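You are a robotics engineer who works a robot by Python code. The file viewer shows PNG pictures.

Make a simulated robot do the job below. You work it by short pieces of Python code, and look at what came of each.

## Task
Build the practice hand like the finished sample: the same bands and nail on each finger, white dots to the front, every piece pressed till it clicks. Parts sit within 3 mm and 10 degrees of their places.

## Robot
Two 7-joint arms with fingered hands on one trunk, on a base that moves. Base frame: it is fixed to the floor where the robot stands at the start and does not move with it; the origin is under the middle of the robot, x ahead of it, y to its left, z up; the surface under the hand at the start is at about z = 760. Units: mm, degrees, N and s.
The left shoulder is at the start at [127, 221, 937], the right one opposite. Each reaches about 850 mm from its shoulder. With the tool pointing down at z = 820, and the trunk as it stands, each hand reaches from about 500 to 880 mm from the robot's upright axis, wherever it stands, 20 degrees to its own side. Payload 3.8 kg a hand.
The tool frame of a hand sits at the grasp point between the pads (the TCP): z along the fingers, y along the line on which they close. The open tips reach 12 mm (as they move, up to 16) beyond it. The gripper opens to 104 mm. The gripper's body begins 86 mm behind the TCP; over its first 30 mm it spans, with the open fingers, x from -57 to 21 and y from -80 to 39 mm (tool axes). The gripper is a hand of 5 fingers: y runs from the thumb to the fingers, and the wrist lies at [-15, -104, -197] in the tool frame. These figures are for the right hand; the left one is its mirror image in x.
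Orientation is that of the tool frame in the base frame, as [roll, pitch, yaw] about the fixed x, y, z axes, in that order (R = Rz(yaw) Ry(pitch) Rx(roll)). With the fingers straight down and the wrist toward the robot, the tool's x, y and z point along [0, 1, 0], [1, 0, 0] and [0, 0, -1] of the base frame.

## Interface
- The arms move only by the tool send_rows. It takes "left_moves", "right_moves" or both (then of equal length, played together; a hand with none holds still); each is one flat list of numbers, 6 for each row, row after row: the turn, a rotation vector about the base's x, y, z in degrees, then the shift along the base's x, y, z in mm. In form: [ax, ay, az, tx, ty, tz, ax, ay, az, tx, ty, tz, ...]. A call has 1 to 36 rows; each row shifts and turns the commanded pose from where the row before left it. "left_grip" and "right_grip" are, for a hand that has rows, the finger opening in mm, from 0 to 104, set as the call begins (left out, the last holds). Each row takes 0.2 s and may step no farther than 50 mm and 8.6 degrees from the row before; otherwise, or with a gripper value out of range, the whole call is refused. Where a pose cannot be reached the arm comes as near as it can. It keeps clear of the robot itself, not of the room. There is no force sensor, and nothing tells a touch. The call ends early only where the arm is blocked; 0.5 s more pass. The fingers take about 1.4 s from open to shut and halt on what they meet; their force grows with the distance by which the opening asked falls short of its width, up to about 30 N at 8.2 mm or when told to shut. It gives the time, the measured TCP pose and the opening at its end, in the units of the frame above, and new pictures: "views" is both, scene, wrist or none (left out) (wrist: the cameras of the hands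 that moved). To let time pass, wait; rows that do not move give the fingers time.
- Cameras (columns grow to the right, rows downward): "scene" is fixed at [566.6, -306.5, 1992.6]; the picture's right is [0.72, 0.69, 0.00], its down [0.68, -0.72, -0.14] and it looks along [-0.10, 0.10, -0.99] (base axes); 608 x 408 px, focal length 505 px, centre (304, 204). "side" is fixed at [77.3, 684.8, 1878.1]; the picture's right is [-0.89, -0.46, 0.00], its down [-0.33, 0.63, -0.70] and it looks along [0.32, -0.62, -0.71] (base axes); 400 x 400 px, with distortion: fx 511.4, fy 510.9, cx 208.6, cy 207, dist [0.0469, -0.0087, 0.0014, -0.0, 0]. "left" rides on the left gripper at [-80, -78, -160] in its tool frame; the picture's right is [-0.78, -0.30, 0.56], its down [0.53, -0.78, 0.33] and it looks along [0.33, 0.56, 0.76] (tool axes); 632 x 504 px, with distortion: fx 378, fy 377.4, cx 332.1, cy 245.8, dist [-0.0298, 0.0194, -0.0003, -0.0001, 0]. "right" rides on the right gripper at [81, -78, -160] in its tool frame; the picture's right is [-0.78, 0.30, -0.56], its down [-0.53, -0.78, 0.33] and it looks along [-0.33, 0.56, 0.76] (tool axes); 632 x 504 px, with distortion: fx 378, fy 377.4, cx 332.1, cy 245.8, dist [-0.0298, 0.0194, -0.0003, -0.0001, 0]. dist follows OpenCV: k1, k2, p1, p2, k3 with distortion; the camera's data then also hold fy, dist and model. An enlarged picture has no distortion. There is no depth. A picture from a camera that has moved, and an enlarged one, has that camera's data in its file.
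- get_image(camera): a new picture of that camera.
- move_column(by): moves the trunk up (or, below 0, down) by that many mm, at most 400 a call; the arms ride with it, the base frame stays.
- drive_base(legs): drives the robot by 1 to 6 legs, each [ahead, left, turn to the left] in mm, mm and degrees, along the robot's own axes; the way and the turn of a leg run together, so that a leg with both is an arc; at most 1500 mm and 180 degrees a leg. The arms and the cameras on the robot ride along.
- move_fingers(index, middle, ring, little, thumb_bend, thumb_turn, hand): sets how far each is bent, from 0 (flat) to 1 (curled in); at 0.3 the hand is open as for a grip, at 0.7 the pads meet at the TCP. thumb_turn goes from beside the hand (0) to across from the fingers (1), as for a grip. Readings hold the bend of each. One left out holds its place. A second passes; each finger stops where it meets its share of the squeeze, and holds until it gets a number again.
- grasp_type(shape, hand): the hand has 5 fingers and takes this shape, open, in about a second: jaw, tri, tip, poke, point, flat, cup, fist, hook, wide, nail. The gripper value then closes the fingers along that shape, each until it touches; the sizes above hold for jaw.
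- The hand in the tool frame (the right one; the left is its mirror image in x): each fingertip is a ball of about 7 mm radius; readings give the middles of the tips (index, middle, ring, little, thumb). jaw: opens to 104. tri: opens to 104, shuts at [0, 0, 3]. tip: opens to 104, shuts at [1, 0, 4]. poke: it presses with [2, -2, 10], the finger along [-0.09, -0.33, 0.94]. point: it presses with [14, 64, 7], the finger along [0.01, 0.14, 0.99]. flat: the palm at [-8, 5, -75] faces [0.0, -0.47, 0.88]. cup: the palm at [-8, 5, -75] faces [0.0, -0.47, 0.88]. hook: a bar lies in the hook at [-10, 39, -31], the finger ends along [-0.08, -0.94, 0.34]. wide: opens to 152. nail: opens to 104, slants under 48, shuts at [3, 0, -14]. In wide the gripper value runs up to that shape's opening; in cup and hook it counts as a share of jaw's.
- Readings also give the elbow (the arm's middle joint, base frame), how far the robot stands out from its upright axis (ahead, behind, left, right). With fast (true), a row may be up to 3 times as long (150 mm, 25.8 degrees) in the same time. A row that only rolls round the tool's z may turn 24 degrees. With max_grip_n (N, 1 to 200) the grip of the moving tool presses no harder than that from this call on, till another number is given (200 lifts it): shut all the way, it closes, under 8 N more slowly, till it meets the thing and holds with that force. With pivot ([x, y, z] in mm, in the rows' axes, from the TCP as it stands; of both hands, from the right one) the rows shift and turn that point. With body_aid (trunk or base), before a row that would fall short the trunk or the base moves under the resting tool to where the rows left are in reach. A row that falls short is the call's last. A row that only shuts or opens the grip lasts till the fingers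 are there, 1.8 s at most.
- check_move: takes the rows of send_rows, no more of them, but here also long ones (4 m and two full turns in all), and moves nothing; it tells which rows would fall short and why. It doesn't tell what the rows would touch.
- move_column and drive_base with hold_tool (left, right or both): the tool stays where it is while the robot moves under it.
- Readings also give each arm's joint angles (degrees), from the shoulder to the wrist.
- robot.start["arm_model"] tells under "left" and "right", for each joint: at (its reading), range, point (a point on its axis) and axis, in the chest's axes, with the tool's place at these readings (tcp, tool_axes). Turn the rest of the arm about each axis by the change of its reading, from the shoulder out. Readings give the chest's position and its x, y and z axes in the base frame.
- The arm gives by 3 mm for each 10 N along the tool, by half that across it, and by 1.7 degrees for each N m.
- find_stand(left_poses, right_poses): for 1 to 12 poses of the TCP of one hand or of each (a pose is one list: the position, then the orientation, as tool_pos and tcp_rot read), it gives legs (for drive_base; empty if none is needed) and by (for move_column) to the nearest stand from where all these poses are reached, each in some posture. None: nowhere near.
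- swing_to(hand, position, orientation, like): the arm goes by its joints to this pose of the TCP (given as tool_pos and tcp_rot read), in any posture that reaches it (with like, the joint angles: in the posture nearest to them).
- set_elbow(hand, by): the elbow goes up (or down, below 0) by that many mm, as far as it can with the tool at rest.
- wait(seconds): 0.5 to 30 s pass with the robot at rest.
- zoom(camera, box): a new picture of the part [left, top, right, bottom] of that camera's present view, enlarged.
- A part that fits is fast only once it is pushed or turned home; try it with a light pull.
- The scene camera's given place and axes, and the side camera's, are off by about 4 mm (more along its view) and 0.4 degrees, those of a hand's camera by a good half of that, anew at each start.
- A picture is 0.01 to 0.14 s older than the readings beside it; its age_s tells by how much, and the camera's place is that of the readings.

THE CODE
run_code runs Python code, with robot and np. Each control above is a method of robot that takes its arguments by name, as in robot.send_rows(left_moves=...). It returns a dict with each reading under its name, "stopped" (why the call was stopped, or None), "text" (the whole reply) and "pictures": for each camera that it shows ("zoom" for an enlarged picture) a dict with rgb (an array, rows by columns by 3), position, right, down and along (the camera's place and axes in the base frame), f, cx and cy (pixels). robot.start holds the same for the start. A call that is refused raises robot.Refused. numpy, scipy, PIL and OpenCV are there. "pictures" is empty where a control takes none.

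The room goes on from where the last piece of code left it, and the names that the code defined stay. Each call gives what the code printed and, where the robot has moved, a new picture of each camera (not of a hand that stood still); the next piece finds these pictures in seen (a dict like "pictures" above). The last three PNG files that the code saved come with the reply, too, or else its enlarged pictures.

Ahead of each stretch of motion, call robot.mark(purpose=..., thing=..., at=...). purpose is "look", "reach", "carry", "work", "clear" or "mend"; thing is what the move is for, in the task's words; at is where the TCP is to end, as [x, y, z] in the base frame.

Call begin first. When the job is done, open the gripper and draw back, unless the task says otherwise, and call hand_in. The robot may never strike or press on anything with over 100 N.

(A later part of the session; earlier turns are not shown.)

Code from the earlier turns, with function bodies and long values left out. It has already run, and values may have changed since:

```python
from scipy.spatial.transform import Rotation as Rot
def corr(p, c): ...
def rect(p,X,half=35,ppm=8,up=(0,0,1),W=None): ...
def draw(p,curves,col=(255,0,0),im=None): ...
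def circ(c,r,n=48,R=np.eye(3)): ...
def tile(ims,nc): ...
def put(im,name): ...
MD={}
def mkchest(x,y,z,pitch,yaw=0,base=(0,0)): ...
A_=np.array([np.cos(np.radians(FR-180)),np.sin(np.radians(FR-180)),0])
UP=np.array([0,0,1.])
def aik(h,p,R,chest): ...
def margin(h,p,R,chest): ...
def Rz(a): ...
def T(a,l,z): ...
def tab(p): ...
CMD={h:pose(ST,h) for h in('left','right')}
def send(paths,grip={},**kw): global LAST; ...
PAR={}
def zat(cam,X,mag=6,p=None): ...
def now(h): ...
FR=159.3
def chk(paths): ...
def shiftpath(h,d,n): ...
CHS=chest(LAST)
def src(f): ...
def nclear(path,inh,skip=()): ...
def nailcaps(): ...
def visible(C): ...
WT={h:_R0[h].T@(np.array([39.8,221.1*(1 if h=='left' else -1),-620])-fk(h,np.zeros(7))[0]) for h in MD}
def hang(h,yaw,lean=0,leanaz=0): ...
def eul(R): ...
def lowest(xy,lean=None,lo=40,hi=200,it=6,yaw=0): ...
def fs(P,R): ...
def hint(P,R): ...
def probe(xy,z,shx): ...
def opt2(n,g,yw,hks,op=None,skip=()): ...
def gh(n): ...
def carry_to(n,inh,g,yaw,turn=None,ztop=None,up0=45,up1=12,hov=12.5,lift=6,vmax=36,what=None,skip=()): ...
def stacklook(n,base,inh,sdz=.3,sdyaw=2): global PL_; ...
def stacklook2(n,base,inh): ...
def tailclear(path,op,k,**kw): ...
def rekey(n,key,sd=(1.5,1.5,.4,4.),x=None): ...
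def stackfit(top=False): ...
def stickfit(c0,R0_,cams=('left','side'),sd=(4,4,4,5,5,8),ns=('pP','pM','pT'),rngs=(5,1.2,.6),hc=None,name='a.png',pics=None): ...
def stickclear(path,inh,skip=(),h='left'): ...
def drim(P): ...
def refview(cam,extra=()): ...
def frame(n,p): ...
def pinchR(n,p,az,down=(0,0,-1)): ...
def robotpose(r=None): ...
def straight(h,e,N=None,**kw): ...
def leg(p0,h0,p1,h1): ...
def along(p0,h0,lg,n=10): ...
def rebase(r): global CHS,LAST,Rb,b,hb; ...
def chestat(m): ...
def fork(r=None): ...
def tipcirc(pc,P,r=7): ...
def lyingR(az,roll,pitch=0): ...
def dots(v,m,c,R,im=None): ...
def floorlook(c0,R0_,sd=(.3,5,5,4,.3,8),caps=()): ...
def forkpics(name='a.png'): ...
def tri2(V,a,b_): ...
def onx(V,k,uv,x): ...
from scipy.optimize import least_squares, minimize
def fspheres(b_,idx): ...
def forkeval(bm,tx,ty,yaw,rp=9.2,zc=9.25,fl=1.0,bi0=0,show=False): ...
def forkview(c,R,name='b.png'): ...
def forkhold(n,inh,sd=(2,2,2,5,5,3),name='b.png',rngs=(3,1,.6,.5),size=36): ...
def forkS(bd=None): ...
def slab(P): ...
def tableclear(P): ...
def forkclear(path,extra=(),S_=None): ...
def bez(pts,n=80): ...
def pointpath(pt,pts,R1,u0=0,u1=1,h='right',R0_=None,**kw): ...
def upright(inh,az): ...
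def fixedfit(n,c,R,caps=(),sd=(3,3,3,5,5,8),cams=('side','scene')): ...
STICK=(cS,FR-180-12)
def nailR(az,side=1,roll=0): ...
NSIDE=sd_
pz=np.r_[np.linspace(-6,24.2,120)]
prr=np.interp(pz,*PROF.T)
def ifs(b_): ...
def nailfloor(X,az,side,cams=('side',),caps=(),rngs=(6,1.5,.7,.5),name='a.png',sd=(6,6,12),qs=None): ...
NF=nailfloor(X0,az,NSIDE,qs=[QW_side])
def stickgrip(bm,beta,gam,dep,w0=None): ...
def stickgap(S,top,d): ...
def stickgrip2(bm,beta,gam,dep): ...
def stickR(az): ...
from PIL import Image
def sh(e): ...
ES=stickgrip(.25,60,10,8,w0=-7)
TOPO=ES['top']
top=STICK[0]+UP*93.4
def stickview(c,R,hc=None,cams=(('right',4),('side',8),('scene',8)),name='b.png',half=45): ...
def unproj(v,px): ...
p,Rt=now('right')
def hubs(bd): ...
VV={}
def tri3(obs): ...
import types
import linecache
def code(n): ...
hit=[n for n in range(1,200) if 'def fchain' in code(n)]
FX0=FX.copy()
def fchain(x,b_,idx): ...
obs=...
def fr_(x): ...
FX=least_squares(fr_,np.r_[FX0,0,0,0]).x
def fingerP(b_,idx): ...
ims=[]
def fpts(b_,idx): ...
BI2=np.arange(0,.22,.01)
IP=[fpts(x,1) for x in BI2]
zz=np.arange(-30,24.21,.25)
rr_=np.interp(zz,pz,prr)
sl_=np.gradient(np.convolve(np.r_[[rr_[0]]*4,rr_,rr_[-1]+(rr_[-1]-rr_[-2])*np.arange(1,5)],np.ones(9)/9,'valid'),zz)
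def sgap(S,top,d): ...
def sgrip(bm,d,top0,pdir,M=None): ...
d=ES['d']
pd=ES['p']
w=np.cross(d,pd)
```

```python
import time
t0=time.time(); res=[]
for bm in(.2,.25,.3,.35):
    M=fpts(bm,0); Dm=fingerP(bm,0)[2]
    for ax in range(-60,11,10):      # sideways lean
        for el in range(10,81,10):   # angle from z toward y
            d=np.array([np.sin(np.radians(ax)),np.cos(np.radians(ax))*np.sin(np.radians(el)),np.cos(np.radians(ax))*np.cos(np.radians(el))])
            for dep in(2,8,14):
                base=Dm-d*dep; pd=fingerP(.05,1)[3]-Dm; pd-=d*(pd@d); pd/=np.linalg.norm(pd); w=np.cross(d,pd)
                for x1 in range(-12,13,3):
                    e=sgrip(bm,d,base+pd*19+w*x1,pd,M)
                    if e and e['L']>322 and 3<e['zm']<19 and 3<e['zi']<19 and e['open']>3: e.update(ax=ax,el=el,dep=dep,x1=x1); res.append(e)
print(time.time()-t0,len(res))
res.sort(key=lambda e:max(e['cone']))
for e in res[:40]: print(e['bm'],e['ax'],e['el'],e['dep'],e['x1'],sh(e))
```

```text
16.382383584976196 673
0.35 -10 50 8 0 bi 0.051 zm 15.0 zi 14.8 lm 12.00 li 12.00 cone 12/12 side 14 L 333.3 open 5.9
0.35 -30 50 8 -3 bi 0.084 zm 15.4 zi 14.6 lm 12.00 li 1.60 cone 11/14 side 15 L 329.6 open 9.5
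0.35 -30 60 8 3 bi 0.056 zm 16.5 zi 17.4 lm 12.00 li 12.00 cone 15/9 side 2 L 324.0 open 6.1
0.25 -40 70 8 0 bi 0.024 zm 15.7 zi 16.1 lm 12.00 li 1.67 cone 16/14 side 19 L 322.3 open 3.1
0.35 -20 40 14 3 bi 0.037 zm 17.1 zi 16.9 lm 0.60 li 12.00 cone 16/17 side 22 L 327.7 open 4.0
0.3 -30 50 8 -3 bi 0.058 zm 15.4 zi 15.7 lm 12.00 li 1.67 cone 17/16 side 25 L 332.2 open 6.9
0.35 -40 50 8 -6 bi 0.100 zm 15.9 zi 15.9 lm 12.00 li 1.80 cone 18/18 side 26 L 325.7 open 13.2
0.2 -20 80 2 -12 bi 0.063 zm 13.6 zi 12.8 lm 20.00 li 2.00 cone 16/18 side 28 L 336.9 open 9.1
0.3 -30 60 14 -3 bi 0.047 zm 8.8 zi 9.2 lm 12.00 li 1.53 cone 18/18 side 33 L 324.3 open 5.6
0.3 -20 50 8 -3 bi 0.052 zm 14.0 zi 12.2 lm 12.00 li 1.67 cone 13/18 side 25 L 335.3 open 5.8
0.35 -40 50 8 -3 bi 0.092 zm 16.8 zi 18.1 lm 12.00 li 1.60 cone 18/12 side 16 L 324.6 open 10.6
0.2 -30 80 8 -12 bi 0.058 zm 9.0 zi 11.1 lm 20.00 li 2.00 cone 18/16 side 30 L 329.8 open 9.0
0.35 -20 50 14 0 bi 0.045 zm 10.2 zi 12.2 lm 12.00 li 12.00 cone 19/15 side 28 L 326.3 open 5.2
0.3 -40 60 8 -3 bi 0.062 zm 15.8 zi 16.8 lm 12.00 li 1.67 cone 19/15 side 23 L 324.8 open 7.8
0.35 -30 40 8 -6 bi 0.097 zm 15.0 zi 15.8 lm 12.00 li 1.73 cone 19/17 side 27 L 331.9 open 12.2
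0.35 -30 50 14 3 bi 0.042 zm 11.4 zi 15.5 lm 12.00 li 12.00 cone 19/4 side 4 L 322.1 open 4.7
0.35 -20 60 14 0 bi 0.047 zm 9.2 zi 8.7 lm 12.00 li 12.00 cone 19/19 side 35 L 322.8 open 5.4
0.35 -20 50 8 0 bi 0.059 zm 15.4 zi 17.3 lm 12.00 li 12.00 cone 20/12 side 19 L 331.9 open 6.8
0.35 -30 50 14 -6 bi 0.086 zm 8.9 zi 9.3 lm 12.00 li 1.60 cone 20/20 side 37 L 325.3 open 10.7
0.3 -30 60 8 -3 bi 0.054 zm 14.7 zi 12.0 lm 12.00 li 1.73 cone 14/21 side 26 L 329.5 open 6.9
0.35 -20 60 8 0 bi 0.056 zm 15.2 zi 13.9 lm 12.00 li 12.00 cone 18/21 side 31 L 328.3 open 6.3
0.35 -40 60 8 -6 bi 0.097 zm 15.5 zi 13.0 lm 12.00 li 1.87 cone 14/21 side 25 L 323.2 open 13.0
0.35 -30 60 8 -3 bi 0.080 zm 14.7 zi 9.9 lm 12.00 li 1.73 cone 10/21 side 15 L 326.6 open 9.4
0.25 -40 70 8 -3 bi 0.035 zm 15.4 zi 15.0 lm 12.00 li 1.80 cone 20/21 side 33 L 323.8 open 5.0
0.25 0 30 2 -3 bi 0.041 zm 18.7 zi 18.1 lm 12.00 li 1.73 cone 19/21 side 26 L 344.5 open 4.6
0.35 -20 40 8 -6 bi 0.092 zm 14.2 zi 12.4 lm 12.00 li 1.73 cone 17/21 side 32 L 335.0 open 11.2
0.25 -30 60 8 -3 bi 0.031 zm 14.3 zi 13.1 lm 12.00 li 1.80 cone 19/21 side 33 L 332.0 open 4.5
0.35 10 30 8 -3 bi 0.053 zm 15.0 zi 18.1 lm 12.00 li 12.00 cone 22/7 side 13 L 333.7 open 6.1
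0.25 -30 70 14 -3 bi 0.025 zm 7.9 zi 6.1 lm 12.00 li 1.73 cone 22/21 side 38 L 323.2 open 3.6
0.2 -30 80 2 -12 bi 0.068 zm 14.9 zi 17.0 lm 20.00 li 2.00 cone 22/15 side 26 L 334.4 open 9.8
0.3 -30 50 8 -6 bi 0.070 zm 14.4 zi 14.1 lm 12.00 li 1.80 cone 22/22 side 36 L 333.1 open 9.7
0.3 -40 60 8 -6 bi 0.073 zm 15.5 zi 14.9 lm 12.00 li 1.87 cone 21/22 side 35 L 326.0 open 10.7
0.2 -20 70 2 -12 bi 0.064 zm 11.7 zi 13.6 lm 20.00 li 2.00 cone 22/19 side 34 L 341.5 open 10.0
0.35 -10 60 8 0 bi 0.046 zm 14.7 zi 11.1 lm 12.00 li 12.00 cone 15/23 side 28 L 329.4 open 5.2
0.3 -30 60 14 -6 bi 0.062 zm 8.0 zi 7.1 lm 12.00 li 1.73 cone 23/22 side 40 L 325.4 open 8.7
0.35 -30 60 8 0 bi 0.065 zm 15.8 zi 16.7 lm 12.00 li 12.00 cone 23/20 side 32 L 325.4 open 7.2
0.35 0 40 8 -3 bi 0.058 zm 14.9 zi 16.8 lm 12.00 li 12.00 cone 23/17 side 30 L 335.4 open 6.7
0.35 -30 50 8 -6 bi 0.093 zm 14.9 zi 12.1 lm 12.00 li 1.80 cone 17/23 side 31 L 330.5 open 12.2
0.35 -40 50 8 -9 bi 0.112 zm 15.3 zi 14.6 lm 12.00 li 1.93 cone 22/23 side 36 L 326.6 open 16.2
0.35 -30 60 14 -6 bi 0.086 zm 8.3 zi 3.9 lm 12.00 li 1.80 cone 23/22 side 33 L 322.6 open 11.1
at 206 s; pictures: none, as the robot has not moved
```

```python
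def contacts(S,top,d,tol=.35):
    out=[]
    for grp in (S[:,4]<1.001,(S[:,4]>1.001)&(S[:,4]<2.5),S[:,4]==12,S[:,4]==20):
        g=sgap(S[grp],top,d)
        if g[0]<tol: out.append(g)
    return out
def tload(cm,ci):
    cs=[ci]+cm; n=len(cs); c0=ci[1]; A=np.zeros((6,3*n))
    for i,c in enumerate(cs):
        nn=-c[2]; t1=np.cross(nn,[.3,.5,.8]); t1/=np.linalg.norm(t1); t2=np.cross(nn,t1)
        for k,u in enumerate((nn,t1,t2)): A[:3,3*i+k]=u; A[3:,3*i+k]=np.cross(c[1]-c0,u)/10
    W=np.diag([.02,1,1]*n); M_=np.r_[A*100,W,100*np.eye(3*n)[:1]]; x=np.linalg.lstsq(M_,np.r_[np.zeros(6+3*n),100],rcond=None)[0].reshape(n,3)
    return x[:,0],np.hypot(x[:,1],x[:,2])
def vgrip(bm,d,dep,kind='nail',M=None):
    """stick lying in the notch of the middle finger's last hub and its nail (or pad)"""
    M=fpts(bm,0) if M is None else M; Dm=fingerP(bm,0)[2]; H=M[M[:,4]==12]; N=M[M[:,4]==20] if kind=='nail' else (M[M[:,4]<1.001] if kind=='mid' else M[(M[:,4]>1.001)&(M[:,4]<2.5)])
    pd=fingerP(.08,1)[3]-Dm; pd-=d*(pd@d); pd/=np.linalg.norm(pd); w=np.cross(d,pd); top=Dm-d*dep+pd*19
    for _ in range(10):
        a=sgap(H,top,d); c=sgap(N,top,d); J=np.array([[-a[2]@pd,-a[2]@w],[-c[2]@pd,-c[2]@w]])
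        if abs(np.linalg.det(J))<.1: return None
        s=np.clip(np.linalg.solve(J,[-a[0],-c[0]]),-5,5); top=top+pd*s[0]+w*s[1]
        if max(abs(a[0]),abs(c[0]))<.05: break
    else: return None
    if sgap(M,top,d)[0]<-.3: return None
    e=sgrip(bm,d,top,pd,M)
    if e is None: return None
    ci=sgap(fpts(e['bi'],1),top,d); fn,ft=tload([a,c],ci); e.update(fn=fn,ft=ft,z3=(a[3],c[3],ci[3]),dep=dep); return e
def sh3(e): return f"bm {e['bm']} dep {e['dep']} bi {e['bi']:.3f} z {np.round(e['z3'],1)} li {e['li']:.2f} fn {e['fn'].round(2)} mu {(e['ft']/np.abs(e['fn'])).round(2)} L {e['L']:.1f} open {e['open']:.1f}"
dv=lambda ax,el: np.array([np.sin(np.radians(ax)),np.cos(np.radians(ax))*np.sin(np.radians(el)),np.cos(np.radians(ax))*np.cos(np.radians(el))])
for dep in(5,8,11):
    e=vgrip(.25,ES['d'],dep); print('now',e and sh3(e))
res3=[]
for bm in(.15,.18,.21,.25,.3,.35):
    M=fpts(bm,0)
    for ax in range(-60,11,6):
        for el in range(20,101,6):
            for dep in(6,10,14):
                for kind in('nail','mid'):
                    e=vgrip(bm,dv(ax,el),dep,kind,M)
                    if e and e['L']>320 and e['open']>3 and e['fn'].min()>.15 and max(e['z3'])<18: e.update(ax=ax,el=el,kind=kind); res3.append(e)
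res3.sort(key=lambda e:np.linalg.norm(e['ft']))
for e in res3[:30]: print(e['kind'],e['ax'],e['el'],sh3(e))
```

```text
now bm 0.25 dep 5 bi 0.099 z [16.6  9.9 14.7] li 2.00 fn [ 1.   -0.23  0.95] mu [0.24 0.84 0.22] L 338.3 open 16.0
now bm 0.25 dep 8 bi 0.098 z [13.9  6.9 11.9] li 2.00 fn [ 1.   -0.17  0.98] mu [0.32 1.13 0.19] L 335.9 open 16.1
now bm 0.25 dep 11 bi 0.098 z [10.9  3.9  9.4] li 2.00 fn [ 1.   -0.15  0.97] mu [0.42 1.5  0.22] L 333.4 open 16.1
mid -30 56 bm 0.35 dep 10 bi 0.051 z [14.8 17.6 16.7] li 12.00 fn [1.   0.78 0.19] mu [0.12 0.28 0.41] L 323.6 open 5.6
mid -12 38 bm 0.35 dep 14 bi 0.039 z [10.6 17.6 15.8] li 12.00 fn [1.   0.7  0.22] mu [0.1  0.29 0.77] L 329.8 open 4.4
mid -30 50 bm 0.35 dep 14 bi 0.042 z [11.4 14.7 15.5] li 12.00 fn [1.   0.73 0.2 ] mu [0.09 0.32 0.61] L 322.1 open 4.7
mid -18 38 bm 0.35 dep 14 bi 0.040 z [11.3 17.4 17.1] li 12.00 fn [1.   0.48 0.48] mu [0.1  0.46 0.33] L 328.6 open 4.4
mid -24 44 bm 0.35 dep 14 bi 0.041 z [11.3 15.4 16.2] li 12.00 fn [1.   0.58 0.37] mu [0.1  0.39 0.39] L 325.9 open 4.6
mid -30 44 bm 0.35 dep 14 bi 0.042 z [12.  15.1 17.5] li 12.00 fn [1.   0.49 0.46] mu [0.12 0.5  0.35] L 323.3 open 4.7
nail -36 62 bm 0.18 dep 6 bi 0.028 z [16.4  8.6 17. ] li 2.00 fn [1.   0.16 0.7 ] mu [0.25 1.46 0.42] L 334.4 open 4.5
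nail -36 56 bm 0.18 dep 6 bi 0.025 z [16.5  8.  17.9] li 2.00 fn [1.   0.3  0.58] mu [0.27 0.84 0.51] L 335.6 open 3.9
nail -48 68 bm 0.18 dep 10 bi 0.025 z [14.5  7.7 17.4] li 2.00 fn [1.   0.23 0.65] mu [0.3  0.97 0.52] L 322.8 open 4.0
nail -42 62 bm 0.18 dep 10 bi 0.023 z [13.5  5.8 15.7] li 2.00 fn [1.   0.22 0.66] mu [0.34 1.14 0.49] L 328.2 open 3.7
nail -30 50 bm 0.18 dep 6 bi 0.023 z [15.6  6.4 17.7] li 1.93 fn [1.   0.34 0.54] mu [0.38 0.91 0.57] L 339.1 open 3.6
nail -30 56 bm 0.18 dep 10 bi 0.027 z [11.5  2.8 12.1] li 2.00 fn [1.   0.22 0.68] mu [0.45 1.32 0.39] L 335.2 open 4.3
nail -48 68 bm 0.18 dep 14 bi 0.022 z [10.5  3.7 13.8] li 2.00 fn [1.   0.19 0.69] mu [0.42 1.3  0.51] L 320.3 open 3.5
nail -24 50 bm 0.18 dep 6 bi 0.029 z [14.5  5.3 15.5] li 1.93 fn [1.   0.28 0.61] mu [0.45 1.12 0.46] L 341.2 open 4.5
nail -24 44 bm 0.21 dep 6 bi 0.056 z [14.5  5.4 15. ] li 2.00 fn [1.   0.2  0.68] mu [0.46 1.53 0.42] L 340.9 open 8.8
nail -36 56 bm 0.18 dep 10 bi 0.022 z [12.5  4.  15.2] li 1.93 fn [1.   0.23 0.63] mu [0.45 1.33 0.53] L 332.6 open 3.5
nail -24 56 bm 0.18 dep 10 bi 0.034 z [10.7  1.8  9.9] li 2.00 fn [1.   0.22 0.71] mu [0.51 1.35 0.37] L 337.1 open 5.5
nail -18 50 bm 0.21 dep 6 bi 0.067 z [14.   5.1 11.6] li 2.00 fn [1.   0.17 0.76] mu [0.52 1.65 0.4 ] L 342.1 open 11.0
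nail -42 50 bm 0.21 dep 10 bi 0.046 z [13.5  5.4 17.7] li 1.93 fn [1.   0.21 0.61] mu [0.45 1.48 0.62] L 329.6 open 7.4
nail -36 62 bm 0.18 dep 14 bi 0.025 z [ 8.6  0.6 10.6] li 1.93 fn [1.   0.22 0.69] mu [0.51 1.41 0.45] L 328.4 open 4.0
nail -48 56 bm 0.21 dep 14 bi 0.045 z [10.5  3.3 14.8] li 2.00 fn [1.   0.17 0.67] mu [0.48 1.67 0.57] L 322.3 open 7.4
nail -42 62 bm 0.18 dep 14 bi 0.021 z [ 9.5  1.8 12.9] li 1.93 fn [1.   0.17 0.69] mu [0.5  1.71 0.52] L 325.4 open 3.4
nail -18 50 bm 0.18 dep 6 bi 0.038 z [13.7  4.4 12.3] li 2.00 fn [1.   0.25 0.67] mu [0.53 1.24 0.44] L 342.6 open 6.2
nail -24 50 bm 0.21 dep 10 bi 0.061 z [10.7  2.  10.2] li 2.00 fn [1.   0.17 0.74] mu [0.55 1.86 0.39] L 337.2 open 9.8
nail -24 62 bm 0.18 dep 14 bi 0.038 z [ 6.9 -1.6  5.5] li 2.00 fn [1.   0.19 0.76] mu [0.57 1.55 0.34] L 332.5 open 6.2
nail -24 56 bm 0.21 dep 14 bi 0.066 z [ 7.2 -1.4  5.8] li 2.00 fn [1.   0.24 0.72] mu [0.59 1.31 0.37] L 333.0 open 10.4
nail -18 44 bm 0.21 dep 6 bi 0.066 z [13.7  4.5 12.7] li 2.00 fn [1.   0.21 0.7 ] mu [0.57 1.54 0.46] L 342.1 open 10.3
nail -30 62 bm 0.18 dep 14 bi 0.031 z [ 7.6 -0.6  8.6] li 1.93 fn [1.   0.19 0.73] mu [0.59 1.67 0.41] L 330.7 open 4.9
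nail -30 56 bm 0.21 dep 14 bi 0.058 z [ 7.8 -0.4  8.9] li 1.93 fn [1.   0.22 0.7 ] mu [0.6  1.49 0.43] L 331.3 open 9.3
nail -18 62 bm 0.15 dep 14 bi 0.019 z [ 6.3 -3.3  3.7] li 2.00 fn [1.   0.42 0.57] mu [0.61 0.82 0.45] L 334.1 open 3.1
at 206 s; pictures: none, as the robot has not moved
```

```python
t0=time.time(); out=[]
def sg2(bm,ax,el,dep,x1,M):
    d=dv(ax,el); Dm=fingerP(bm,0)[2]; pd=fingerP(.08,1)[3]-Dm; pd-=d*(pd@d); pd/=np.linalg.norm(pd); w=np.cross(d,pd)
    return sgrip(bm,d,Dm-d*dep+pd*19+w*x1,pd,M)
AX=np.arange(-40,1,8); EL=np.arange(30,67,6); DP=np.array([7,9.5,12,14.5]); X1=np.arange(-9,6.1,1.5)
from scipy.ndimage import uniform_filter
GR={}
for bm in(.33,.39,.45):
    M=fpts(bm,0); C=np.full((len(AX),len(EL),len(DP),len(X1)),45.); E_={}
    for i,ax in enumerate(AX):
        for j,el in enumerate(EL):
            for k,dep in enumerate(DP):
                for m,x1 in enumerate(X1):
                    e=sg2(bm,ax,el,dep,x1,M)
                    if e: C[i,j,k,m]=max(e['cone']); E_[i,j,k,m]=e
    U=uniform_filter(C,(1,3,3,3),mode='nearest'); GR[bm]=(C,U,E_)
    o=sorted([(U[k],k) for k in E_ if E_[k]['L']>324 and E_[k]['open']>4])[:6]
    for u,k in o: print(bm,AX[k[0]],EL[k[1]],DP[k[2]],X1[k[3]],round(u,1),sh(E_[k]))
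print(time.time()-t0)
```

```text
0.33 -40 60 7.0 -3.0 19.9 bi 0.085 zm 16.8 zi 15.3 lm 12.00 li 1.80 cone 15/20 side 25 L 324.6 open 11.1
0.33 -32 54 9.5 -3.0 19.9 bi 0.076 zm 13.4 zi 12.0 lm 12.00 li 1.73 cone 15/19 side 28 L 328.2 open 9.7
0.33 -32 60 7.0 6.0 20.0 bi 0.050 zm 18.4 zi 20.1 lm 12.00 li 12.00 cone 21/11 side 9 L 324.4 open 5.2
0.33 -24 60 9.5 3.0 20.1 bi 0.040 zm 14.2 zi 14.6 lm 12.00 li 12.00 cone 18/17 side 28 L 326.8 open 4.5
0.33 -32 60 12.0 -3.0 20.2 bi 0.072 zm 10.6 zi 9.0 lm 12.00 li 1.67 cone 17/19 side 32 L 324.4 open 9.3
0.33 -24 66 9.5 3.0 20.2 bi 0.039 zm 13.6 zi 11.8 lm 12.00 li 12.00 cone 17/21 side 32 L 324.1 open 4.3
0.39 -40 48 7.0 -4.5 17.9 bi 0.124 zm 17.0 zi 16.6 lm 12.00 li 1.73 cone 14/16 side 19 L 324.5 open 15.7
0.39 -32 42 7.0 -4.5 19.5 bi 0.121 zm 16.2 zi 15.2 lm 12.00 li 1.73 cone 12/16 side 18 L 329.6 open 15.0
0.39 -40 42 7.0 -4.5 19.7 bi 0.127 zm 17.4 zi 18.0 lm 12.00 li 1.73 cone 17/15 side 17 L 325.3 open 15.9
0.39 -32 48 12.0 -4.5 19.8 bi 0.109 zm 11.3 zi 9.2 lm 12.00 li 1.73 cone 14/16 side 26 L 324.5 open 13.4
0.39 -40 48 7.0 -6.0 19.9 bi 0.129 zm 16.7 zi 15.2 lm 12.00 li 1.87 cone 13/19 side 22 L 325.0 open 17.0
0.39 -32 48 9.5 -4.5 20.0 bi 0.113 zm 13.8 zi 11.3 lm 12.00 li 1.73 cone 13/19 side 25 L 326.6 open 14.0
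0.45 -32 30 9.5 -6.0 17.8 bi 0.156 zm 14.6 zi 15.0 lm 12.00 li 1.67 cone 15/14 side 22 L 324.7 open 18.8
0.45 -32 30 7.0 -6.0 18.1 bi 0.163 zm 17.1 zi 15.4 lm 12.00 li 1.80 cone 11/18 side 17 L 326.7 open 20.3
0.45 -32 36 9.5 -6.0 18.5 bi 0.154 zm 14.1 zi 12.3 lm 12.00 li 1.73 cone 11/17 side 21 L 324.8 open 18.8
0.45 -32 36 7.0 -6.0 19.6 bi 0.159 zm 16.6 zi 13.7 lm 12.00 li 1.80 cone 10/20 side 18 L 326.9 open 20.0
0.45 -32 30 9.5 -7.5 19.8 bi 0.161 zm 14.0 zi 14.2 lm 12.00 li 1.73 cone 18/17 side 29 L 325.0 open 20.0
0.45 -32 42 9.5 -6.0 19.9 bi 0.151 zm 13.7 zi 9.8 lm 12.00 li 1.80 cone 12/20 side 20 L 324.4 open 18.8
13.609747648239136
at 206 s; pictures: none, as the robot has not moved
```

```python
M=fpts(.39,0)
for a_ in [(-30,44,10,-4.5),(-30,42,10,-4.5),(-30,42,10,-3.5),(-30,42,10,-5.5),(-30,42,12,-4.5),(-30,42,8,-4.5),(-28,42,10,-4.5),(-30,40,10,-4.5),(-30,42,10,-2.5),(-30,42,10,-6.5)]: print(a_,sh(sg2(.39,*a_,M)))
ES=sg2(.39,-30,42,10,-4.2,M); ES['p']/=np.linalg.norm(ES['p']); TOPO=ES['top']; print(sh(ES),TOPO,ES['d'],ES['p'])
for az in (50,55,60,65,70,75):
    R1=stickR(az); p1=top-R1@TOPO
    m=margin('right',p1,R1,CHS); wv=tab(p1+R1@WT['right']-STICK[0]); print(az,tab(p1).round(),'wrist',wv.round(),'lean',np.degrees(np.arctan2(np.hypot(*wv[:2]),wv[2])).round(1),'margin',m.max(1).round(),'turn',np.degrees(Rot.from_matrix(R1@CMD['right'][1].T).magnitude()).round(1))
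```

```text
(-30, 44, 10, -4.5) bi 0.112 zm 13.3 zi 12.1 lm 12.00 li 1.67 cone 14/17 side 26 L 327.6 open 13.7
(-30, 42, 10, -4.5) bi 0.113 zm 13.5 zi 12.7 lm 12.00 li 1.67 cone 15/17 side 26 L 327.9 open 13.7
(-30, 42, 10, -3.5) bi 0.110 zm 13.5 zi 13.6 lm 12.00 li 1.60 cone 13/12 side 19 L 327.6 open 12.8
(-30, 42, 10, -5.5) bi 0.116 zm 12.9 zi 11.9 lm 12.00 li 1.73 cone 15/18 side 28 L 328.1 open 14.6
(-30, 42, 12, -4.5) bi 0.109 zm 11.5 zi 11.8 lm 12.00 li 1.60 cone 16/16 side 28 L 326.2 open 13.1
(-30, 42, 8, -4.5) bi 0.117 zm 15.4 zi 13.7 lm 12.00 li 1.73 cone 13/18 side 23 L 329.6 open 14.4
(-28, 42, 10, -4.5) bi 0.112 zm 13.2 zi 12.0 lm 12.00 li 1.67 cone 14/17 side 26 L 328.6 open 13.5
(-30, 40, 10, -4.5) bi 0.113 zm 13.6 zi 14.3 lm 12.00 li 1.60 cone 17/16 side 27 L 328.1 open 13.7
(-30, 42, 10, -2.5) bi 0.105 zm 14.1 zi 17.9 lm 12.00 li 12.00 cone 35/28 side 45 L 327.4 open 12.0
(-30, 42, 10, -6.5) bi 0.120 zm 12.9 zi 11.0 lm 12.00 li 1.80 cone 19/22 side 34 L 328.3 open 15.5
bi 0.112 zm 13.5 zi 12.7 lm 12.00 li 1.67 cone 13/15 side 23 L 327.8 open 13.4 [  8.22  63.96 -17.7 ] [-0.5   0.58  0.64] [ 0.58  0.77 -0.24]
50 [417. -21. 876.] wrist [  14. -143.  295.] lean 25.9 margin [49. 30.  3.  0.] turn 13.0
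55 [420. -26. 876.] wrist [  26. -141.  295.] lean 25.9 margin [44. 23.  2.  2.] turn 14.8
60 [423. -30. 876.] wrist [  39. -138.  295.] lean 25.9 margin [39. 23.  0.  0.] turn 18.0
65 [427. -35. 876.] wrist [  50. -134.  295.] lean 25.9 margin [34. 24. -2. -2.] turn 21.8
70 [431. -39. 876.] wrist [  62. -129.  295.] lean 25.9 margin [28. 23. -6. -6.] turn 26.0
75 [435. -42. 876.] wrist [  73. -123.  295.] lean 25.9 margin [ 20.  20. -10. -10.] turn 30.5
at 206 s; pictures: none, as the robot has not moved
```

```python
ES=sg2(.39,-30,43,10,-4.5,M); ES['p']/=np.linalg.norm(ES['p']); TOPO=ES['top']; R1=stickR(58)
p,Rt=now('right'); OFFV=np.array([.3,.3,.3])
def forkgaps(P_,bd,topw):
    pp,RR=P_; t=RR.T@(topw-pp); d=RR.T@-UP; return sgap(fpts(bd[1],0),t,d)[0],sgap(fpts(bd[0],1),t,d)[0]
topr=top+T(-.7,-.7,0.4)   # the upright top in the readings' frame
print('gaps now if upright',forkgaps((p,Rt),(0,.25),topr),forkgaps((p,Rt),(0,.39),topr))
pin=TOPO+ES['p']*2.5; err=p-CMD['right'][0]
pth=pointpath(pin,[topr-err],R1,v0=8,v1=6)
print(len(pth),[np.round(forkgaps((a+err,b_),(0,.39),topr),1) for a,b_ in pth],tab(pth[-1][0]-CMD['right'][0]))
```

```text
gaps now if upright (np.float64(-5.156403858977683), np.float64(10.60201836403115)) (np.float64(3.538865385617925), np.float64(10.60201836403115))
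5 [array([ 3.3, 10.8]), array([ 2.9, 11.3]), array([ 2.6, 11.8]), array([ 2.5, 12. ]), array([ 2.4, 12.1])] [  0.37 -12.16 -15.82]
at 206 s; pictures: none, as the robot has not moved
```

```python
assert chk({'right':pth})
robot.mark(purpose='reach',thing='purple finger (used to draw the fallen white nail near)',at=[float(x) for x in pth[-1][0]])
LAST=robot.move_fingers(middle=0.39,hand='right')
r=send({'right':pth})
def forkdraw(Xc,cams=(('right',4),('side',9),('scene',9)),half=34,sc=8,name='a.png',extra=()):
    global VV
    p,Rt=now('right'); ims=[]; VV={}; bd=LAST['right_bend']
    for cam,mag in cams:
        q=zat(cam,Xc,mag=mag)
        if q is None: continue
        pc=corr(q,PAR[cam]); v=rect(pc,Xc,half,sc,up=(0,0,1) if cam!='scene' else A_); VV[cam]=v; cs=list(extra)
        for idx,b_ in((1,bd[0]),(0,bd[1])):
            P=fingerP(b_,idx)+[.6,.8,.6]; cs.append(tipcirc(v,p+Rt@P[3],7)); cs.append(circ(p+Rt@(P[2]+[6.9,0,0]),7.2,R=Rt@np.array([[0,0,1],[1,0,0],[0,1,0.]])))
        ims.append(np.clip(draw(v,cs,(150,150,0)).astype(float)*1.7,0,255).astype(np.uint8))
    put(tile(ims,len(ims)),name); print(bd,LAST['right_fingertips'][:2],'model',fingerP(bd[0],1)[3].round(1),fingerP(bd[1],0)[3].round(1))
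forkdraw(top-UP*10,extra=[circ(top,5.5)])
```

```text
right t 208.2 tab [419.71 -31.16 876.7 ] head 39.7 err [1.55 0.21 1.11] rot [0.05 0.19 0.  ] open 67.3 q [ 48.  52. -38.  64.  90. -78.  28.] chest z 1208.0
Traceback (most recent call last):
  File "code206", line 16, in <module>
    forkdraw(top-UP*10,extra=[circ(top,5.5)])
    ~~~~~~~~^^^^^^^^^^^^^^^^^^^^^^^^^^^^^^^^^
  File "code206", line 9, in forkdraw
    q=zat(cam,Xc,mag=mag)
  File "code30", line 63, in zat
    return zbox(cam,[float(u-w),float(v-h),float(u+w),float(v+h)])
  File "code25", line 4, in zbox
    def zbox(cam,box): q=zz(cam,box); q['cam']=cam; return q
                         ~~^^^^^^^^^
TypeError: 'numpy.ndarray' object is not callable
at 208 s; pictures: scene, right, side
```

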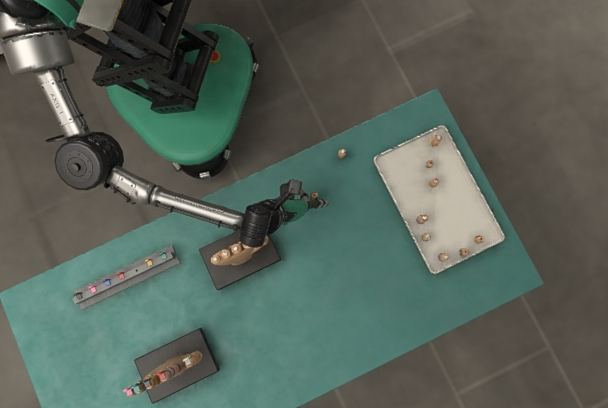

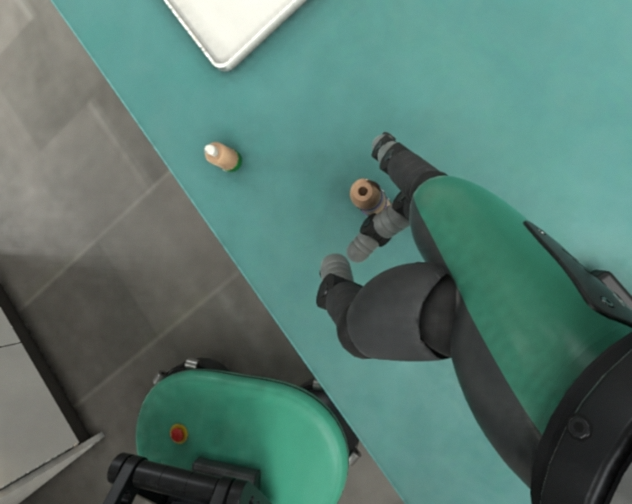

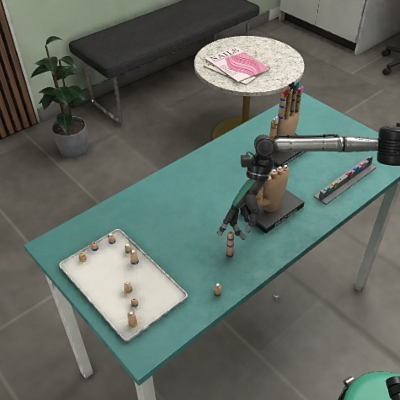

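```python
import ast,re
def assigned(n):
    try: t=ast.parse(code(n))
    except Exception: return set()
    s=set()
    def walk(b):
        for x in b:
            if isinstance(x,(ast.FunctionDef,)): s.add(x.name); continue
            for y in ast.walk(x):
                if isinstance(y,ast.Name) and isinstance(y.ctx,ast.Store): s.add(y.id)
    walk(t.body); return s
import dis
def gnames(co):
    s={i.argval for i in dis.get_instructions(co) if i.opname=='LOAD_GLOBAL'}
    for c in co.co_consts:
        if hasattr(c,'co_code'): s|=gnames(c)
    return s
def clashes(n0,n1):
    new=set().union(*[assigned(n) for n in range(n0,n1)]); o={}
    for k,f in list(globals().items()):
        if isinstance(f,types.FunctionType) and f.__code__.co_filename.startswith('code') and int(f.__code__.co_filename[4:])<n0:
            for g in gnames(f.__code__)&new: o.setdefault(g,[]).append(k)
    return o
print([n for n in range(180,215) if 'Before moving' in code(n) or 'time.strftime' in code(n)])
print(clashes(184,208))
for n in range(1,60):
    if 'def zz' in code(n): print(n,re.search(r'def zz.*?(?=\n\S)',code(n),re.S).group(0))
```

```text
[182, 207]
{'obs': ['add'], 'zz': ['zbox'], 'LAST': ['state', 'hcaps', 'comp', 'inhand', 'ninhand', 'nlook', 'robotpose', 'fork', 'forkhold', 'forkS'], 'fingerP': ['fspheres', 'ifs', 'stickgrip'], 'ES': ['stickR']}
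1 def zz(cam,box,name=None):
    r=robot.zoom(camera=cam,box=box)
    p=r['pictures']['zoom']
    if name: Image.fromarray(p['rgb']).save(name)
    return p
at 208 s; pictures: none, as the robot has not moved
```

```python
ZZ_=zz; RR_=rr_; SL_=sl_
exec(src(sgap).replace('zz,','ZZ_,').replace('rr_','RR_').replace('sl_','SL_'))
def zz(cam,box,name=None):
    r=robot.zoom(camera=cam,box=box); p=r['pictures']['zoom']
    if name: Image.fromarray(p['rgb']).save(name)
    return p
forkdraw(top-UP*10,extra=[circ(top,5.5)])
```

```text
[0.0, 0.39, 0.95, 0.96, 0.86, 1.0] [[11.7, 98.9, -27.6], [-10.7, 47.5, 4.0]] model [ 11.7  98.5 -26.5] [-10.   44.5   2.4]
at 208 s; pictures: a.png
```

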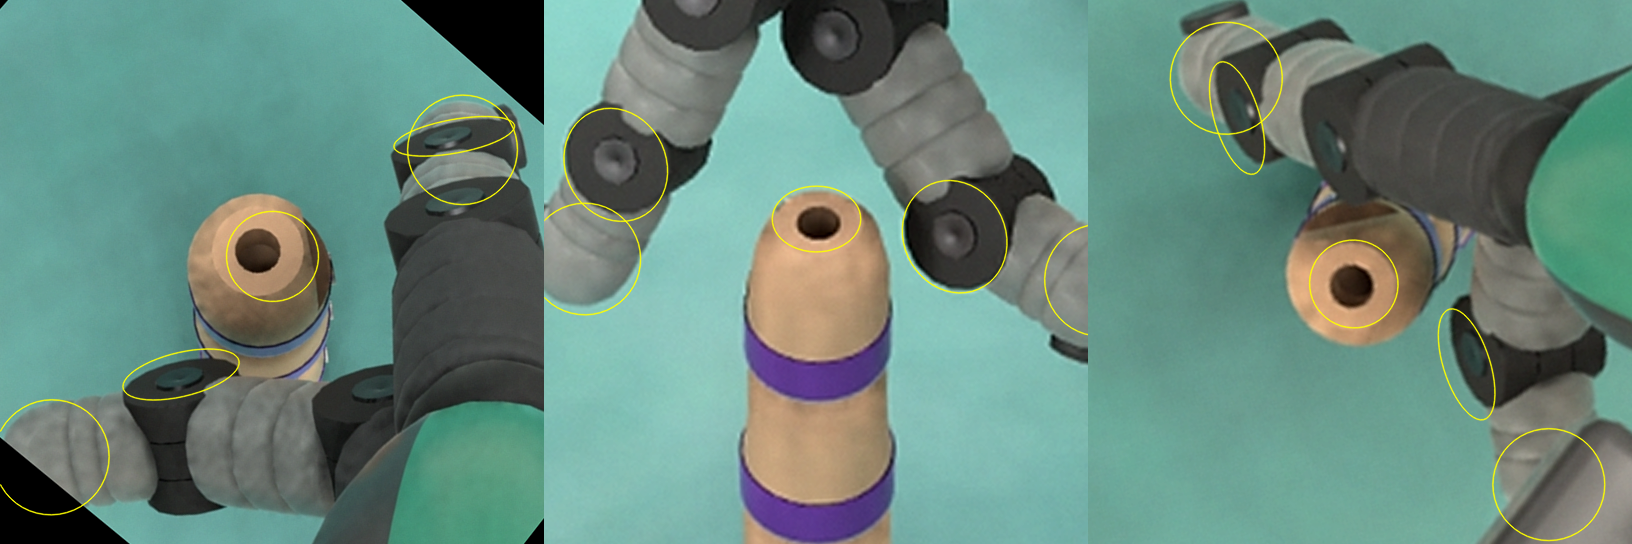

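```python
p,Rt=now('right')
OB={'top':{'right':(258,250),'side':(818-544,222),'scene':(1351-1088,286)},'mDIP':{'right':(179,378),'side':(953-544,236),'scene':(1469-1088,353)},'iDIP':{'right':(447,138),'side':(614-544,161),'scene':(1243-1088,108)}}
TT={}
for k,o in OB.items():
    X,e=tri3(o); TT[k]=Rt.T@(X-p); print(k,TT[k].round(1),e,tab(X).round(1))
om=TT['mDIP']-(fingerP(.39,0)[2]+[7.6,0,0]); oi=TT['iDIP']-(fingerP(0,1)[2]+[7.6,0,0]); print(om,oi)
tnow=TT['top']-(om+oi)/2; print('top in finger frame',tnow,'plan',TOPO,'diff world',tab(Rt@(tnow-TOPO)),'along p',(tnow-TOPO)@ES['p'],'w',(tnow-TOPO)@np.cross(ES['d'],ES['p']))
print(sgap(fpts(.39,0),TT['top']-om,ES['d'])[0])
```

```text
top [ 10.2  67.7 -18.2] [0.8, 0.1, 0.7] [472.2   8.9 854.5]
mDIP [-3.3 58.5 -9.4] [0.8, 0.1, 0.7] [462.9  -5.6 847.6]
iDIP [ 18.4  85.9 -35.3] [1.1, 0.3, 0.8] [494.7  22.  858.6]
[-0.98  1.43  0.65] [-0.76  0.99  0.48]
top in finger frame [ 11.1   66.48 -18.73] plan [  8.46  63.62 -17.44] diff world [2.17 3.46 0.44] along p 4.07729559099803 w 0.008502706340834873
3.802244380953092
at 208 s; pictures: none, as the robot has not moved
```

```python
FOOT=TOPO+ES['d']*93.4
def wR(waz,lean=0):
    """tool orientation with the stick vertical and the wrist toward table azimuth waz"""
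    R=stickR(0); v=tab(R@(WT['right']-FOOT)); return Rz(waz-np.degrees(np.arctan2(v[1],v[0])))@R
def chest2(m,bb,hh):
    pt=24.5+(686-m)*0.08; return mkchest(-30.6+293*np.sin(np.radians(pt))+10*np.clip((916-m)/280,0,1),0,m+293*np.cos(np.radians(pt))-4*np.clip((916-m)/280,0,1),pt,hh,bb[:2])
def armS(sh_,E,W):
    u=(E-sh_); L=np.linalg.norm(u); u=u/L
    return np.array([[*(sh_+u*s),(60 if s<30 else 48) if s<=135 else 36] for s in np.arange(0,L,10)]+[[*E,62]]+[[*(E+(W-E)*t),36] for t in np.linspace(0,1,12)])
def armscan(P_,ch,step=4,br=(0,1)):
    o=aik('right',*P_,ch)
    if o is None: print('out of reach'); return
    Q,E,Ec=o; sh_=ch[0]+ch[1]@[39.6,-221.1,0]; W=P_[0]+P_[1]@WT['right']; lo,hi=MD['right']['lo'],MD['right']['hi']
    print('shoulder',tab(sh_).round(),'wrist',tab(W).round(),'d',np.linalg.norm(W-sh_).round(1))
    for k in br:
        for i in range(0,72,step):
            mg=np.minimum(Q[k,i]-lo,hi-Q[k,i]); mg[3]=99
            if mg.min()>-3: print(k,i*5,Q[k,i].round(),'elbow',tab(E[i]).round(),'lim',mg.min().round(),'edge',slab(armS(sh_,E[i],W)).min().round())
print(MD['right']['lo'],MD['right']['hi'],tab(NF) if np.ndim(NF)==1 else NF)
for ac,hr in((-36,60),):
    b2=T(ac,-452,0); h2=hr+FR-180; ch=chest2(636,b2,h2)
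    R=wR(180); armscan((T(614,-431,4)-R@FOOT,R),ch)
    R=wR(-110); armscan((T(380,-426,4)-R@FOOT,R),ch,6,(0,))
```

```text
Traceback (most recent call last):
  File "code212", line 19, in <module>
    print(MD['right']['lo'],MD['right']['hi'],tab(NF) if np.ndim(NF)==1 else NF)
                                                         ~~~~~~~^^^^
ValueError: setting an array element with a sequence. The requested array has an inhomogeneous shape after 1 dimensions. The detected shape was (3,) + inhomogeneous part.
at 208 s; pictures: none, as the robot has not moved
```

```python
print(MD['right']['lo'],MD['right']['hi'],tab(NF[0]),NF[2:],NSIDE)
for ac,hr in((-36,60),):
    b2=T(ac,-452,0); h2=hr+FR-180; ch=chest2(636,b2,h2)
    R=wR(180); armscan((T(614,-431,4)-R@FOOT,R),ch)
    R=wR(-110); armscan((T(380,-426,4)-R@FOOT,R),ch,6,(0,))
```

```text
[ -66.  -23. -147.    2. -164. -115. -172.] [170. 147. 147. 144. 164. 115. 172.] [ 595.35 -426.39    5.75] (np.float64(-25.794587083656765),) 1
shoulder [ 232. -429.  871.] wrist [ 471. -431.  299.] d 619.4
0 0 [  27.   20.   -1.   23.  -64.   -4. -144.] elbow [ 331. -459.  596.] lim 28.0 edge 30.0
0 20 [ 28.  16.  19.  23. -20.  -1. 152.] elbow [ 323. -452.  592.] lim 20.0 edge 35.0
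0 40 [30. 12. 38. 23. 62. -3. 51.] elbow [ 317. -443.  590.] lim 35.0 edge 37.0
0 60 [33.  9. 57. 23. 62. -7. 31.] elbow [ 315. -432.  589.] lim 32.0 edge 38.0
0 80 [ 37.   8.  76.  23.  56. -10.  17.] elbow [ 316. -421.  589.] lim 31.0 edge 37.0
0 100 [ 41.   7.  95.  23.  48. -13.   6.] elbow [ 321. -411.  591.] lim 30.0 edge 35.0
0 120 [ 45.   9. 114.  23.  39. -15.  -6.] elbow [ 328. -403.  594.] lim 32.0 edge 31.0
0 140 [ 49.  11. 133.  23.  30. -17. -16.] elbow [ 338. -399.  598.] lim 14.0 edge 25.0
0 220 [  51.   26. -149.   23.   -8.  -20.  -59.] elbow [ 372. -417.  613.] lim -2.0 edge 1.0
0 240 [  48.   29. -128.   23.  -18.  -19.  -70.] elbow [ 374. -428.  614.] lim 19.0 edge -0.0
0 260 [  44.   31. -106.   23.  -27.  -18.  -81.] elbow [ 373. -440.  613.] lim 41.0 edge 1.0
0 280 [ 39.  32. -84.  23. -37. -16. -92.] elbow [ 368. -450.  611.] lim 55.0 edge 4.0
0 300 [  34.   30.  -62.   23.  -46.  -13. -103.] elbow [ 361. -457.  608.] lim 53.0 edge 9.0
0 320 [  30.   28.  -41.   23.  -54.  -11. -114.] elbow [ 351. -462.  604.] lim 51.0 edge 16.0
0 340 [  28.   24.  -20.   23.  -61.   -7. -127.] elbow [ 341. -462.  600.] lim 45.0 edge 23.0
1 0 [ 27.  20.  -1.  23. 116.   4.  36.] elbow [ 331. -459.  596.] lim 43.0 edge 30.0
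1 20 [ 28.  16.  19.  23. 160.   1. -28.] elbow [ 323. -452.  592.] lim 4.0 edge 35.0
1 40 [  30.   12.   38.   23. -118.    3. -129.] elbow [ 317. -443.  590.] lim 35.0 edge 37.0
1 60 [  33.    9.   57.   23. -118.    7. -149.] elbow [ 315. -432.  589.] lim 23.0 edge 38.0
1 80 [  37.    8.   76.   23. -124.   10. -163.] elbow [ 316. -421.  589.] lim 9.0 edge 37.0
1 100 [  41.    7.   95.   23. -132.   13. -174.] elbow [ 321. -411.  591.] lim -2.0 edge 35.0
1 120 [  45.    9.  114.   23. -141.   15.  174.] elbow [ 328. -403.  594.] lim -2.0 edge 31.0
1 140 [  49.   11.  133.   23. -150.   17.  164.] elbow [ 338. -399.  598.] lim 8.0 edge 25.0
1 240 [  48.   29. -128.   23.  162.   19.  110.] elbow [ 374. -428.  614.] lim 2.0 edge -0.0
1 260 [  44.   31. -106.   23.  153.   18.   99.] elbow [ 373. -440.  613.] lim 11.0 edge 1.0
1 280 [ 39.  32. -84.  23. 143.  16.  88.] elbow [ 368. -450.  611.] lim 21.0 edge 4.0
1 300 [ 34.  30. -62.  23. 134.  13.  77.] elbow [ 361. -457.  608.] lim 30.0 edge 9.0
1 320 [ 30.  28. -41.  23. 126.  11.  66.] elbow [ 351. -462.  604.] lim 38.0 edge 16.0
1 340 [ 28.  24. -20.  23. 119.   7.  53.] elbow [ 341. -462.  600.] lim 45.0 edge 23.0
shoulder [ 232. -429.  871.] wrist [ 331. -561.  299.] d 594.9
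0 0 [ -3.  13.   6.  45. 124. -28. -37.] elbow [ 233. -570.  613.] lim 36.0 edge 74.0
0 30 [  1.   2.  33.  45.  91. -38. -31.] elbow [ 200. -538.  600.] lim 25.0 edge 87.0
0 60 [ 10.  -6.  61.  45.  65. -49. -34.] elbow [ 188. -493.  588.] lim 17.0 edge 90.0
0 90 [ 22.  -9.  90.  45.  42. -58. -42.] elbow [ 200. -448.  579.] lim 14.0 edge 86.0
0 120 [ 34.  -6. 119.  45.  19. -63. -53.] elbow [ 234. -414.  577.] lim 17.0 edge 74.0
0 150 [ 43.   2. 147.  45.  -4. -65. -65.] elbow [ 279. -401.  582.] lim -0.0 edge 54.0
0 240 [  36.   35. -126.   45.  -73.  -46.  -94.] elbow [ 369. -488.  618.] lim 21.0 edge 2.0
0 270 [  22.   39.  -90.   45. -100.  -35.  -95.] elbow [ 357. -533.  626.] lim 57.0 edge 6.0
0 300 [   8.   35.  -54.   45. -137.  -25.  -84.] elbow [ 323. -567.  628.] lim 27.0 edge 27.0
at 208 s; pictures: none, as the robot has not moved
```

```python
dl=Rt@(tnow-TOPO); dl=dl*(3.5/np.linalg.norm(dl)); 
robot.mark(purpose='reach',thing='purple finger (used to draw the fallen white nail near)',at=[float(x) for x in CMD['right'][0]+dl])
r=send({'right':shiftpath('right',dl,1)},max_grip_n=9)
LAST=robot.move_fingers(index=0.17,hand='right')
forkdraw(top-UP*10,extra=[circ(top,5.5)])
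```

```text
right t 209.5 tab [421.29 -27.99 878.7 ] head 39.7 err [1.29 0.43 2.74] rot [ 0.03  0.28 -0.05] open 67.3 q [ 49.  51. -38.  62.  90. -79.  27.] chest z 1208.0
[0.11, 0.39, 0.95, 0.96, 0.86, 1.0] [[9.0, 84.3, -12.5], [-10.7, 47.5, 4.0]] model [  9.6  86.  -12.5] [-10.   44.5   2.4]
at 212 s; pictures: scene, right, side, a.png
```

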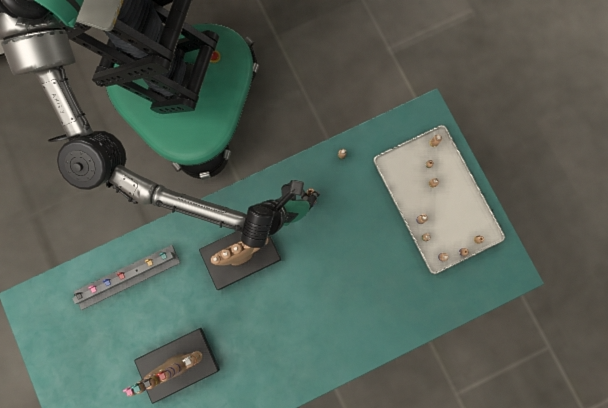

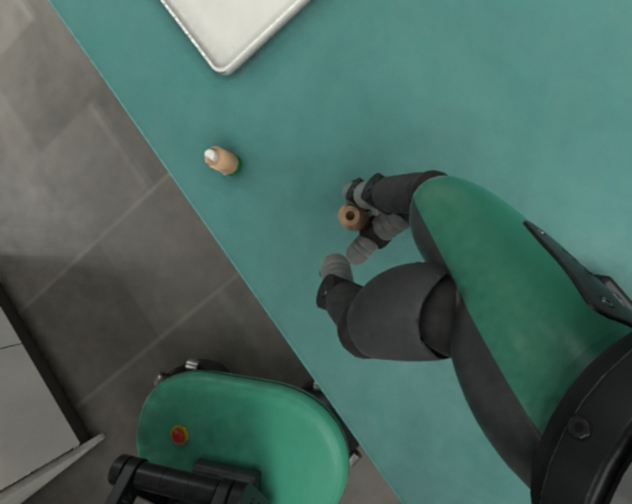

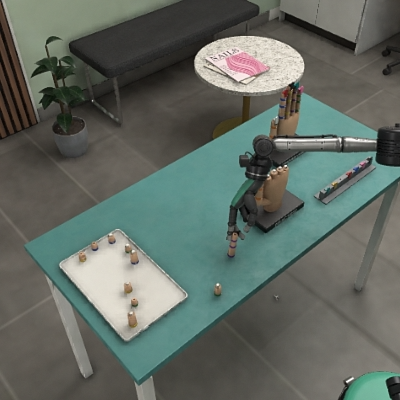

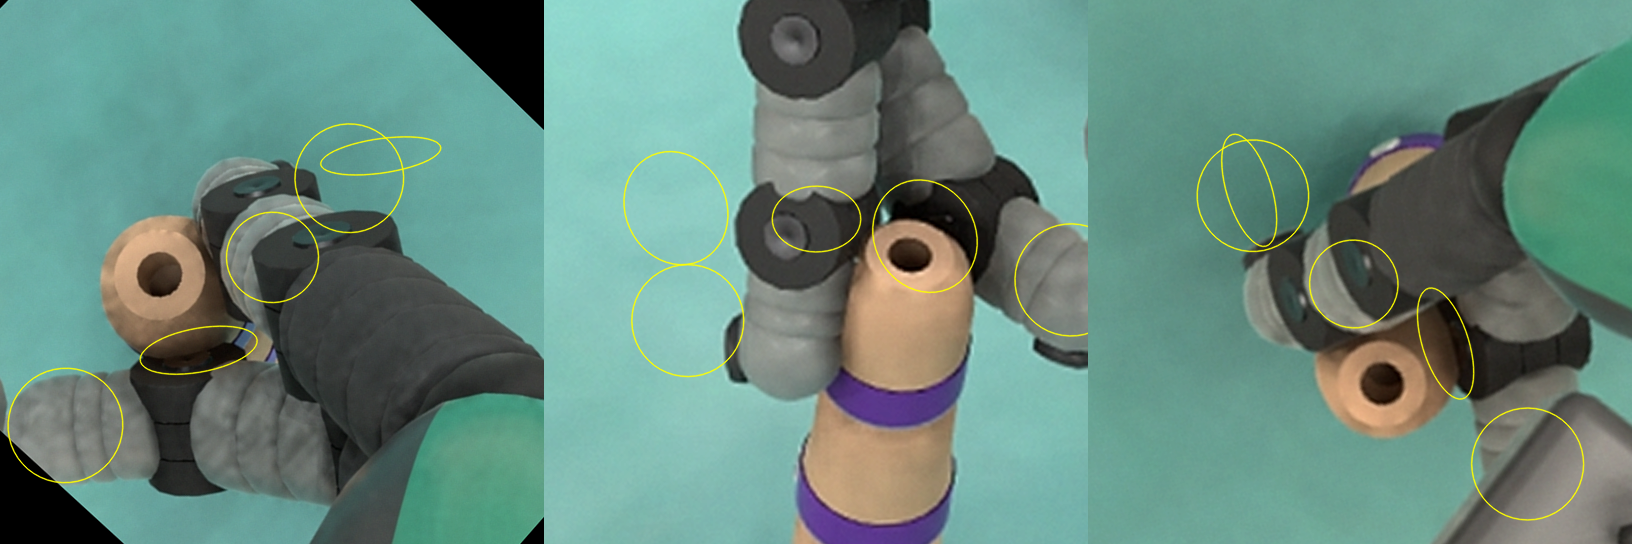

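```python
r=robot.get_image(camera='right'); print(r['clock'],r['right_bend'],r['right_fingertips'][:2]); LAST=r if 'right_bend' in r else LAST
p,Rt=now('right')
OB={'top':{'right':(159,274),'side':(909-544,255),'scene':(1381-1088,383)},'iDIP':{'right':(256,187),'side':(787-544,237),'scene':(1295-1088,290)},'iPIP':{'right':(318,238),'side':(794-544,40),'scene':(1356-1088,263)}}
for k,o in OB.items():
    X,e=tri3(o); TT[k]=Rt.T@(X-p); print(k,TT[k].round(1),e,tab(X).round(1))
for b_ in(.11,.17,.2,.23): print(b_,fingerP(b_,1).round(1).tolist())
print('mid',fingerP(.39,0).round(1).tolist())
forkdraw(top-UP*30,half=60,sc=4.5,cams=(('right',3),('side',7),('scene',8)))
```

```text
Traceback (most recent call last):
  File "code215", line 1, in <module>
    r=robot.get_image(camera='right'); print(r['clock'],r['right_bend'],r['right_fingertips'][:2]); LAST=r if 'right_bend' in r else LAST
                                             ~^^^^^^^^^
KeyError: 'clock'
at 212 s; pictures: none, as the robot has not moved
```

```python
print(r['text'][:600])
p,Rt=now('right')
OB={'top':{'right':(159,274),'side':(909-544,255),'scene':(1381-1088,383)},'iDIP':{'right':(256,187),'side':(787-544,237),'scene':(1295-1088,290)},'iPIP':{'right':(318,238),'side':(794-544,40),'scene':(1356-1088,263)}}
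for k,o in OB.items():
    X,e=tri3(o); TT[k]=Rt.T@(X-p); print(k,TT[k].round(1),e,tab(X).round(1))
for b_ in(.11,.17,.2,.23): print(b_,fingerP(b_,1).round(1).tolist())
print('mid',fingerP(.39,0).round(1).tolist())
forkdraw(top-UP*30,half=60,sc=4.5,cams=(('right',3),('side',7),('scene',8)))
```

```text
taken
top [ 8.  55.4 -8.4] [0.5, 0.0, 0.5] [460.4   5.1 854.7]
iDIP [ 15.8  66.1 -16.8] [1.0, 0.3, 1.1] [471.6  15.6 857.5]
iPIP [ 17.5  52.2 -38.5] [0.8, 0.3, 0.5] [479.    5.9 880.2]
0.11 [[11.0, 25.2, -77.1], [10.3, 60.2, -45.8], [9.9, 76.8, -26.2], [9.6, 86.0, -12.5]]
0.17 [[11.0, 25.2, -77.1], [9.7, 58.0, -43.5], [8.9, 71.6, -21.7], [8.5, 77.8, -6.5]]
0.2 [[11.0, 25.2, -77.1], [9.4, 56.8, -42.4], [8.5, 68.9, -19.7], [7.9, 73.5, -3.9]]
0.23 [[11.0, 25.2, -77.1], [9.1, 55.6, -41.3], [8.0, 66.0, -17.9], [7.3, 69.0, -1.7]]
mid [[-9.5, 25.2, -77.1], [-9.8, 58.0, -37.7], [-9.9, 57.1, -10.1], [-10.0, 44.5, 2.4]]
[0.11, 0.39, 0.95, 0.96, 0.86, 1.0] [[9.0, 84.3, -12.5], [-10.7, 47.5, 4.0]] model [  9.6  86.  -12.5] [-10.   44.5   2.4]
at 212 s; pictures: a.png
```

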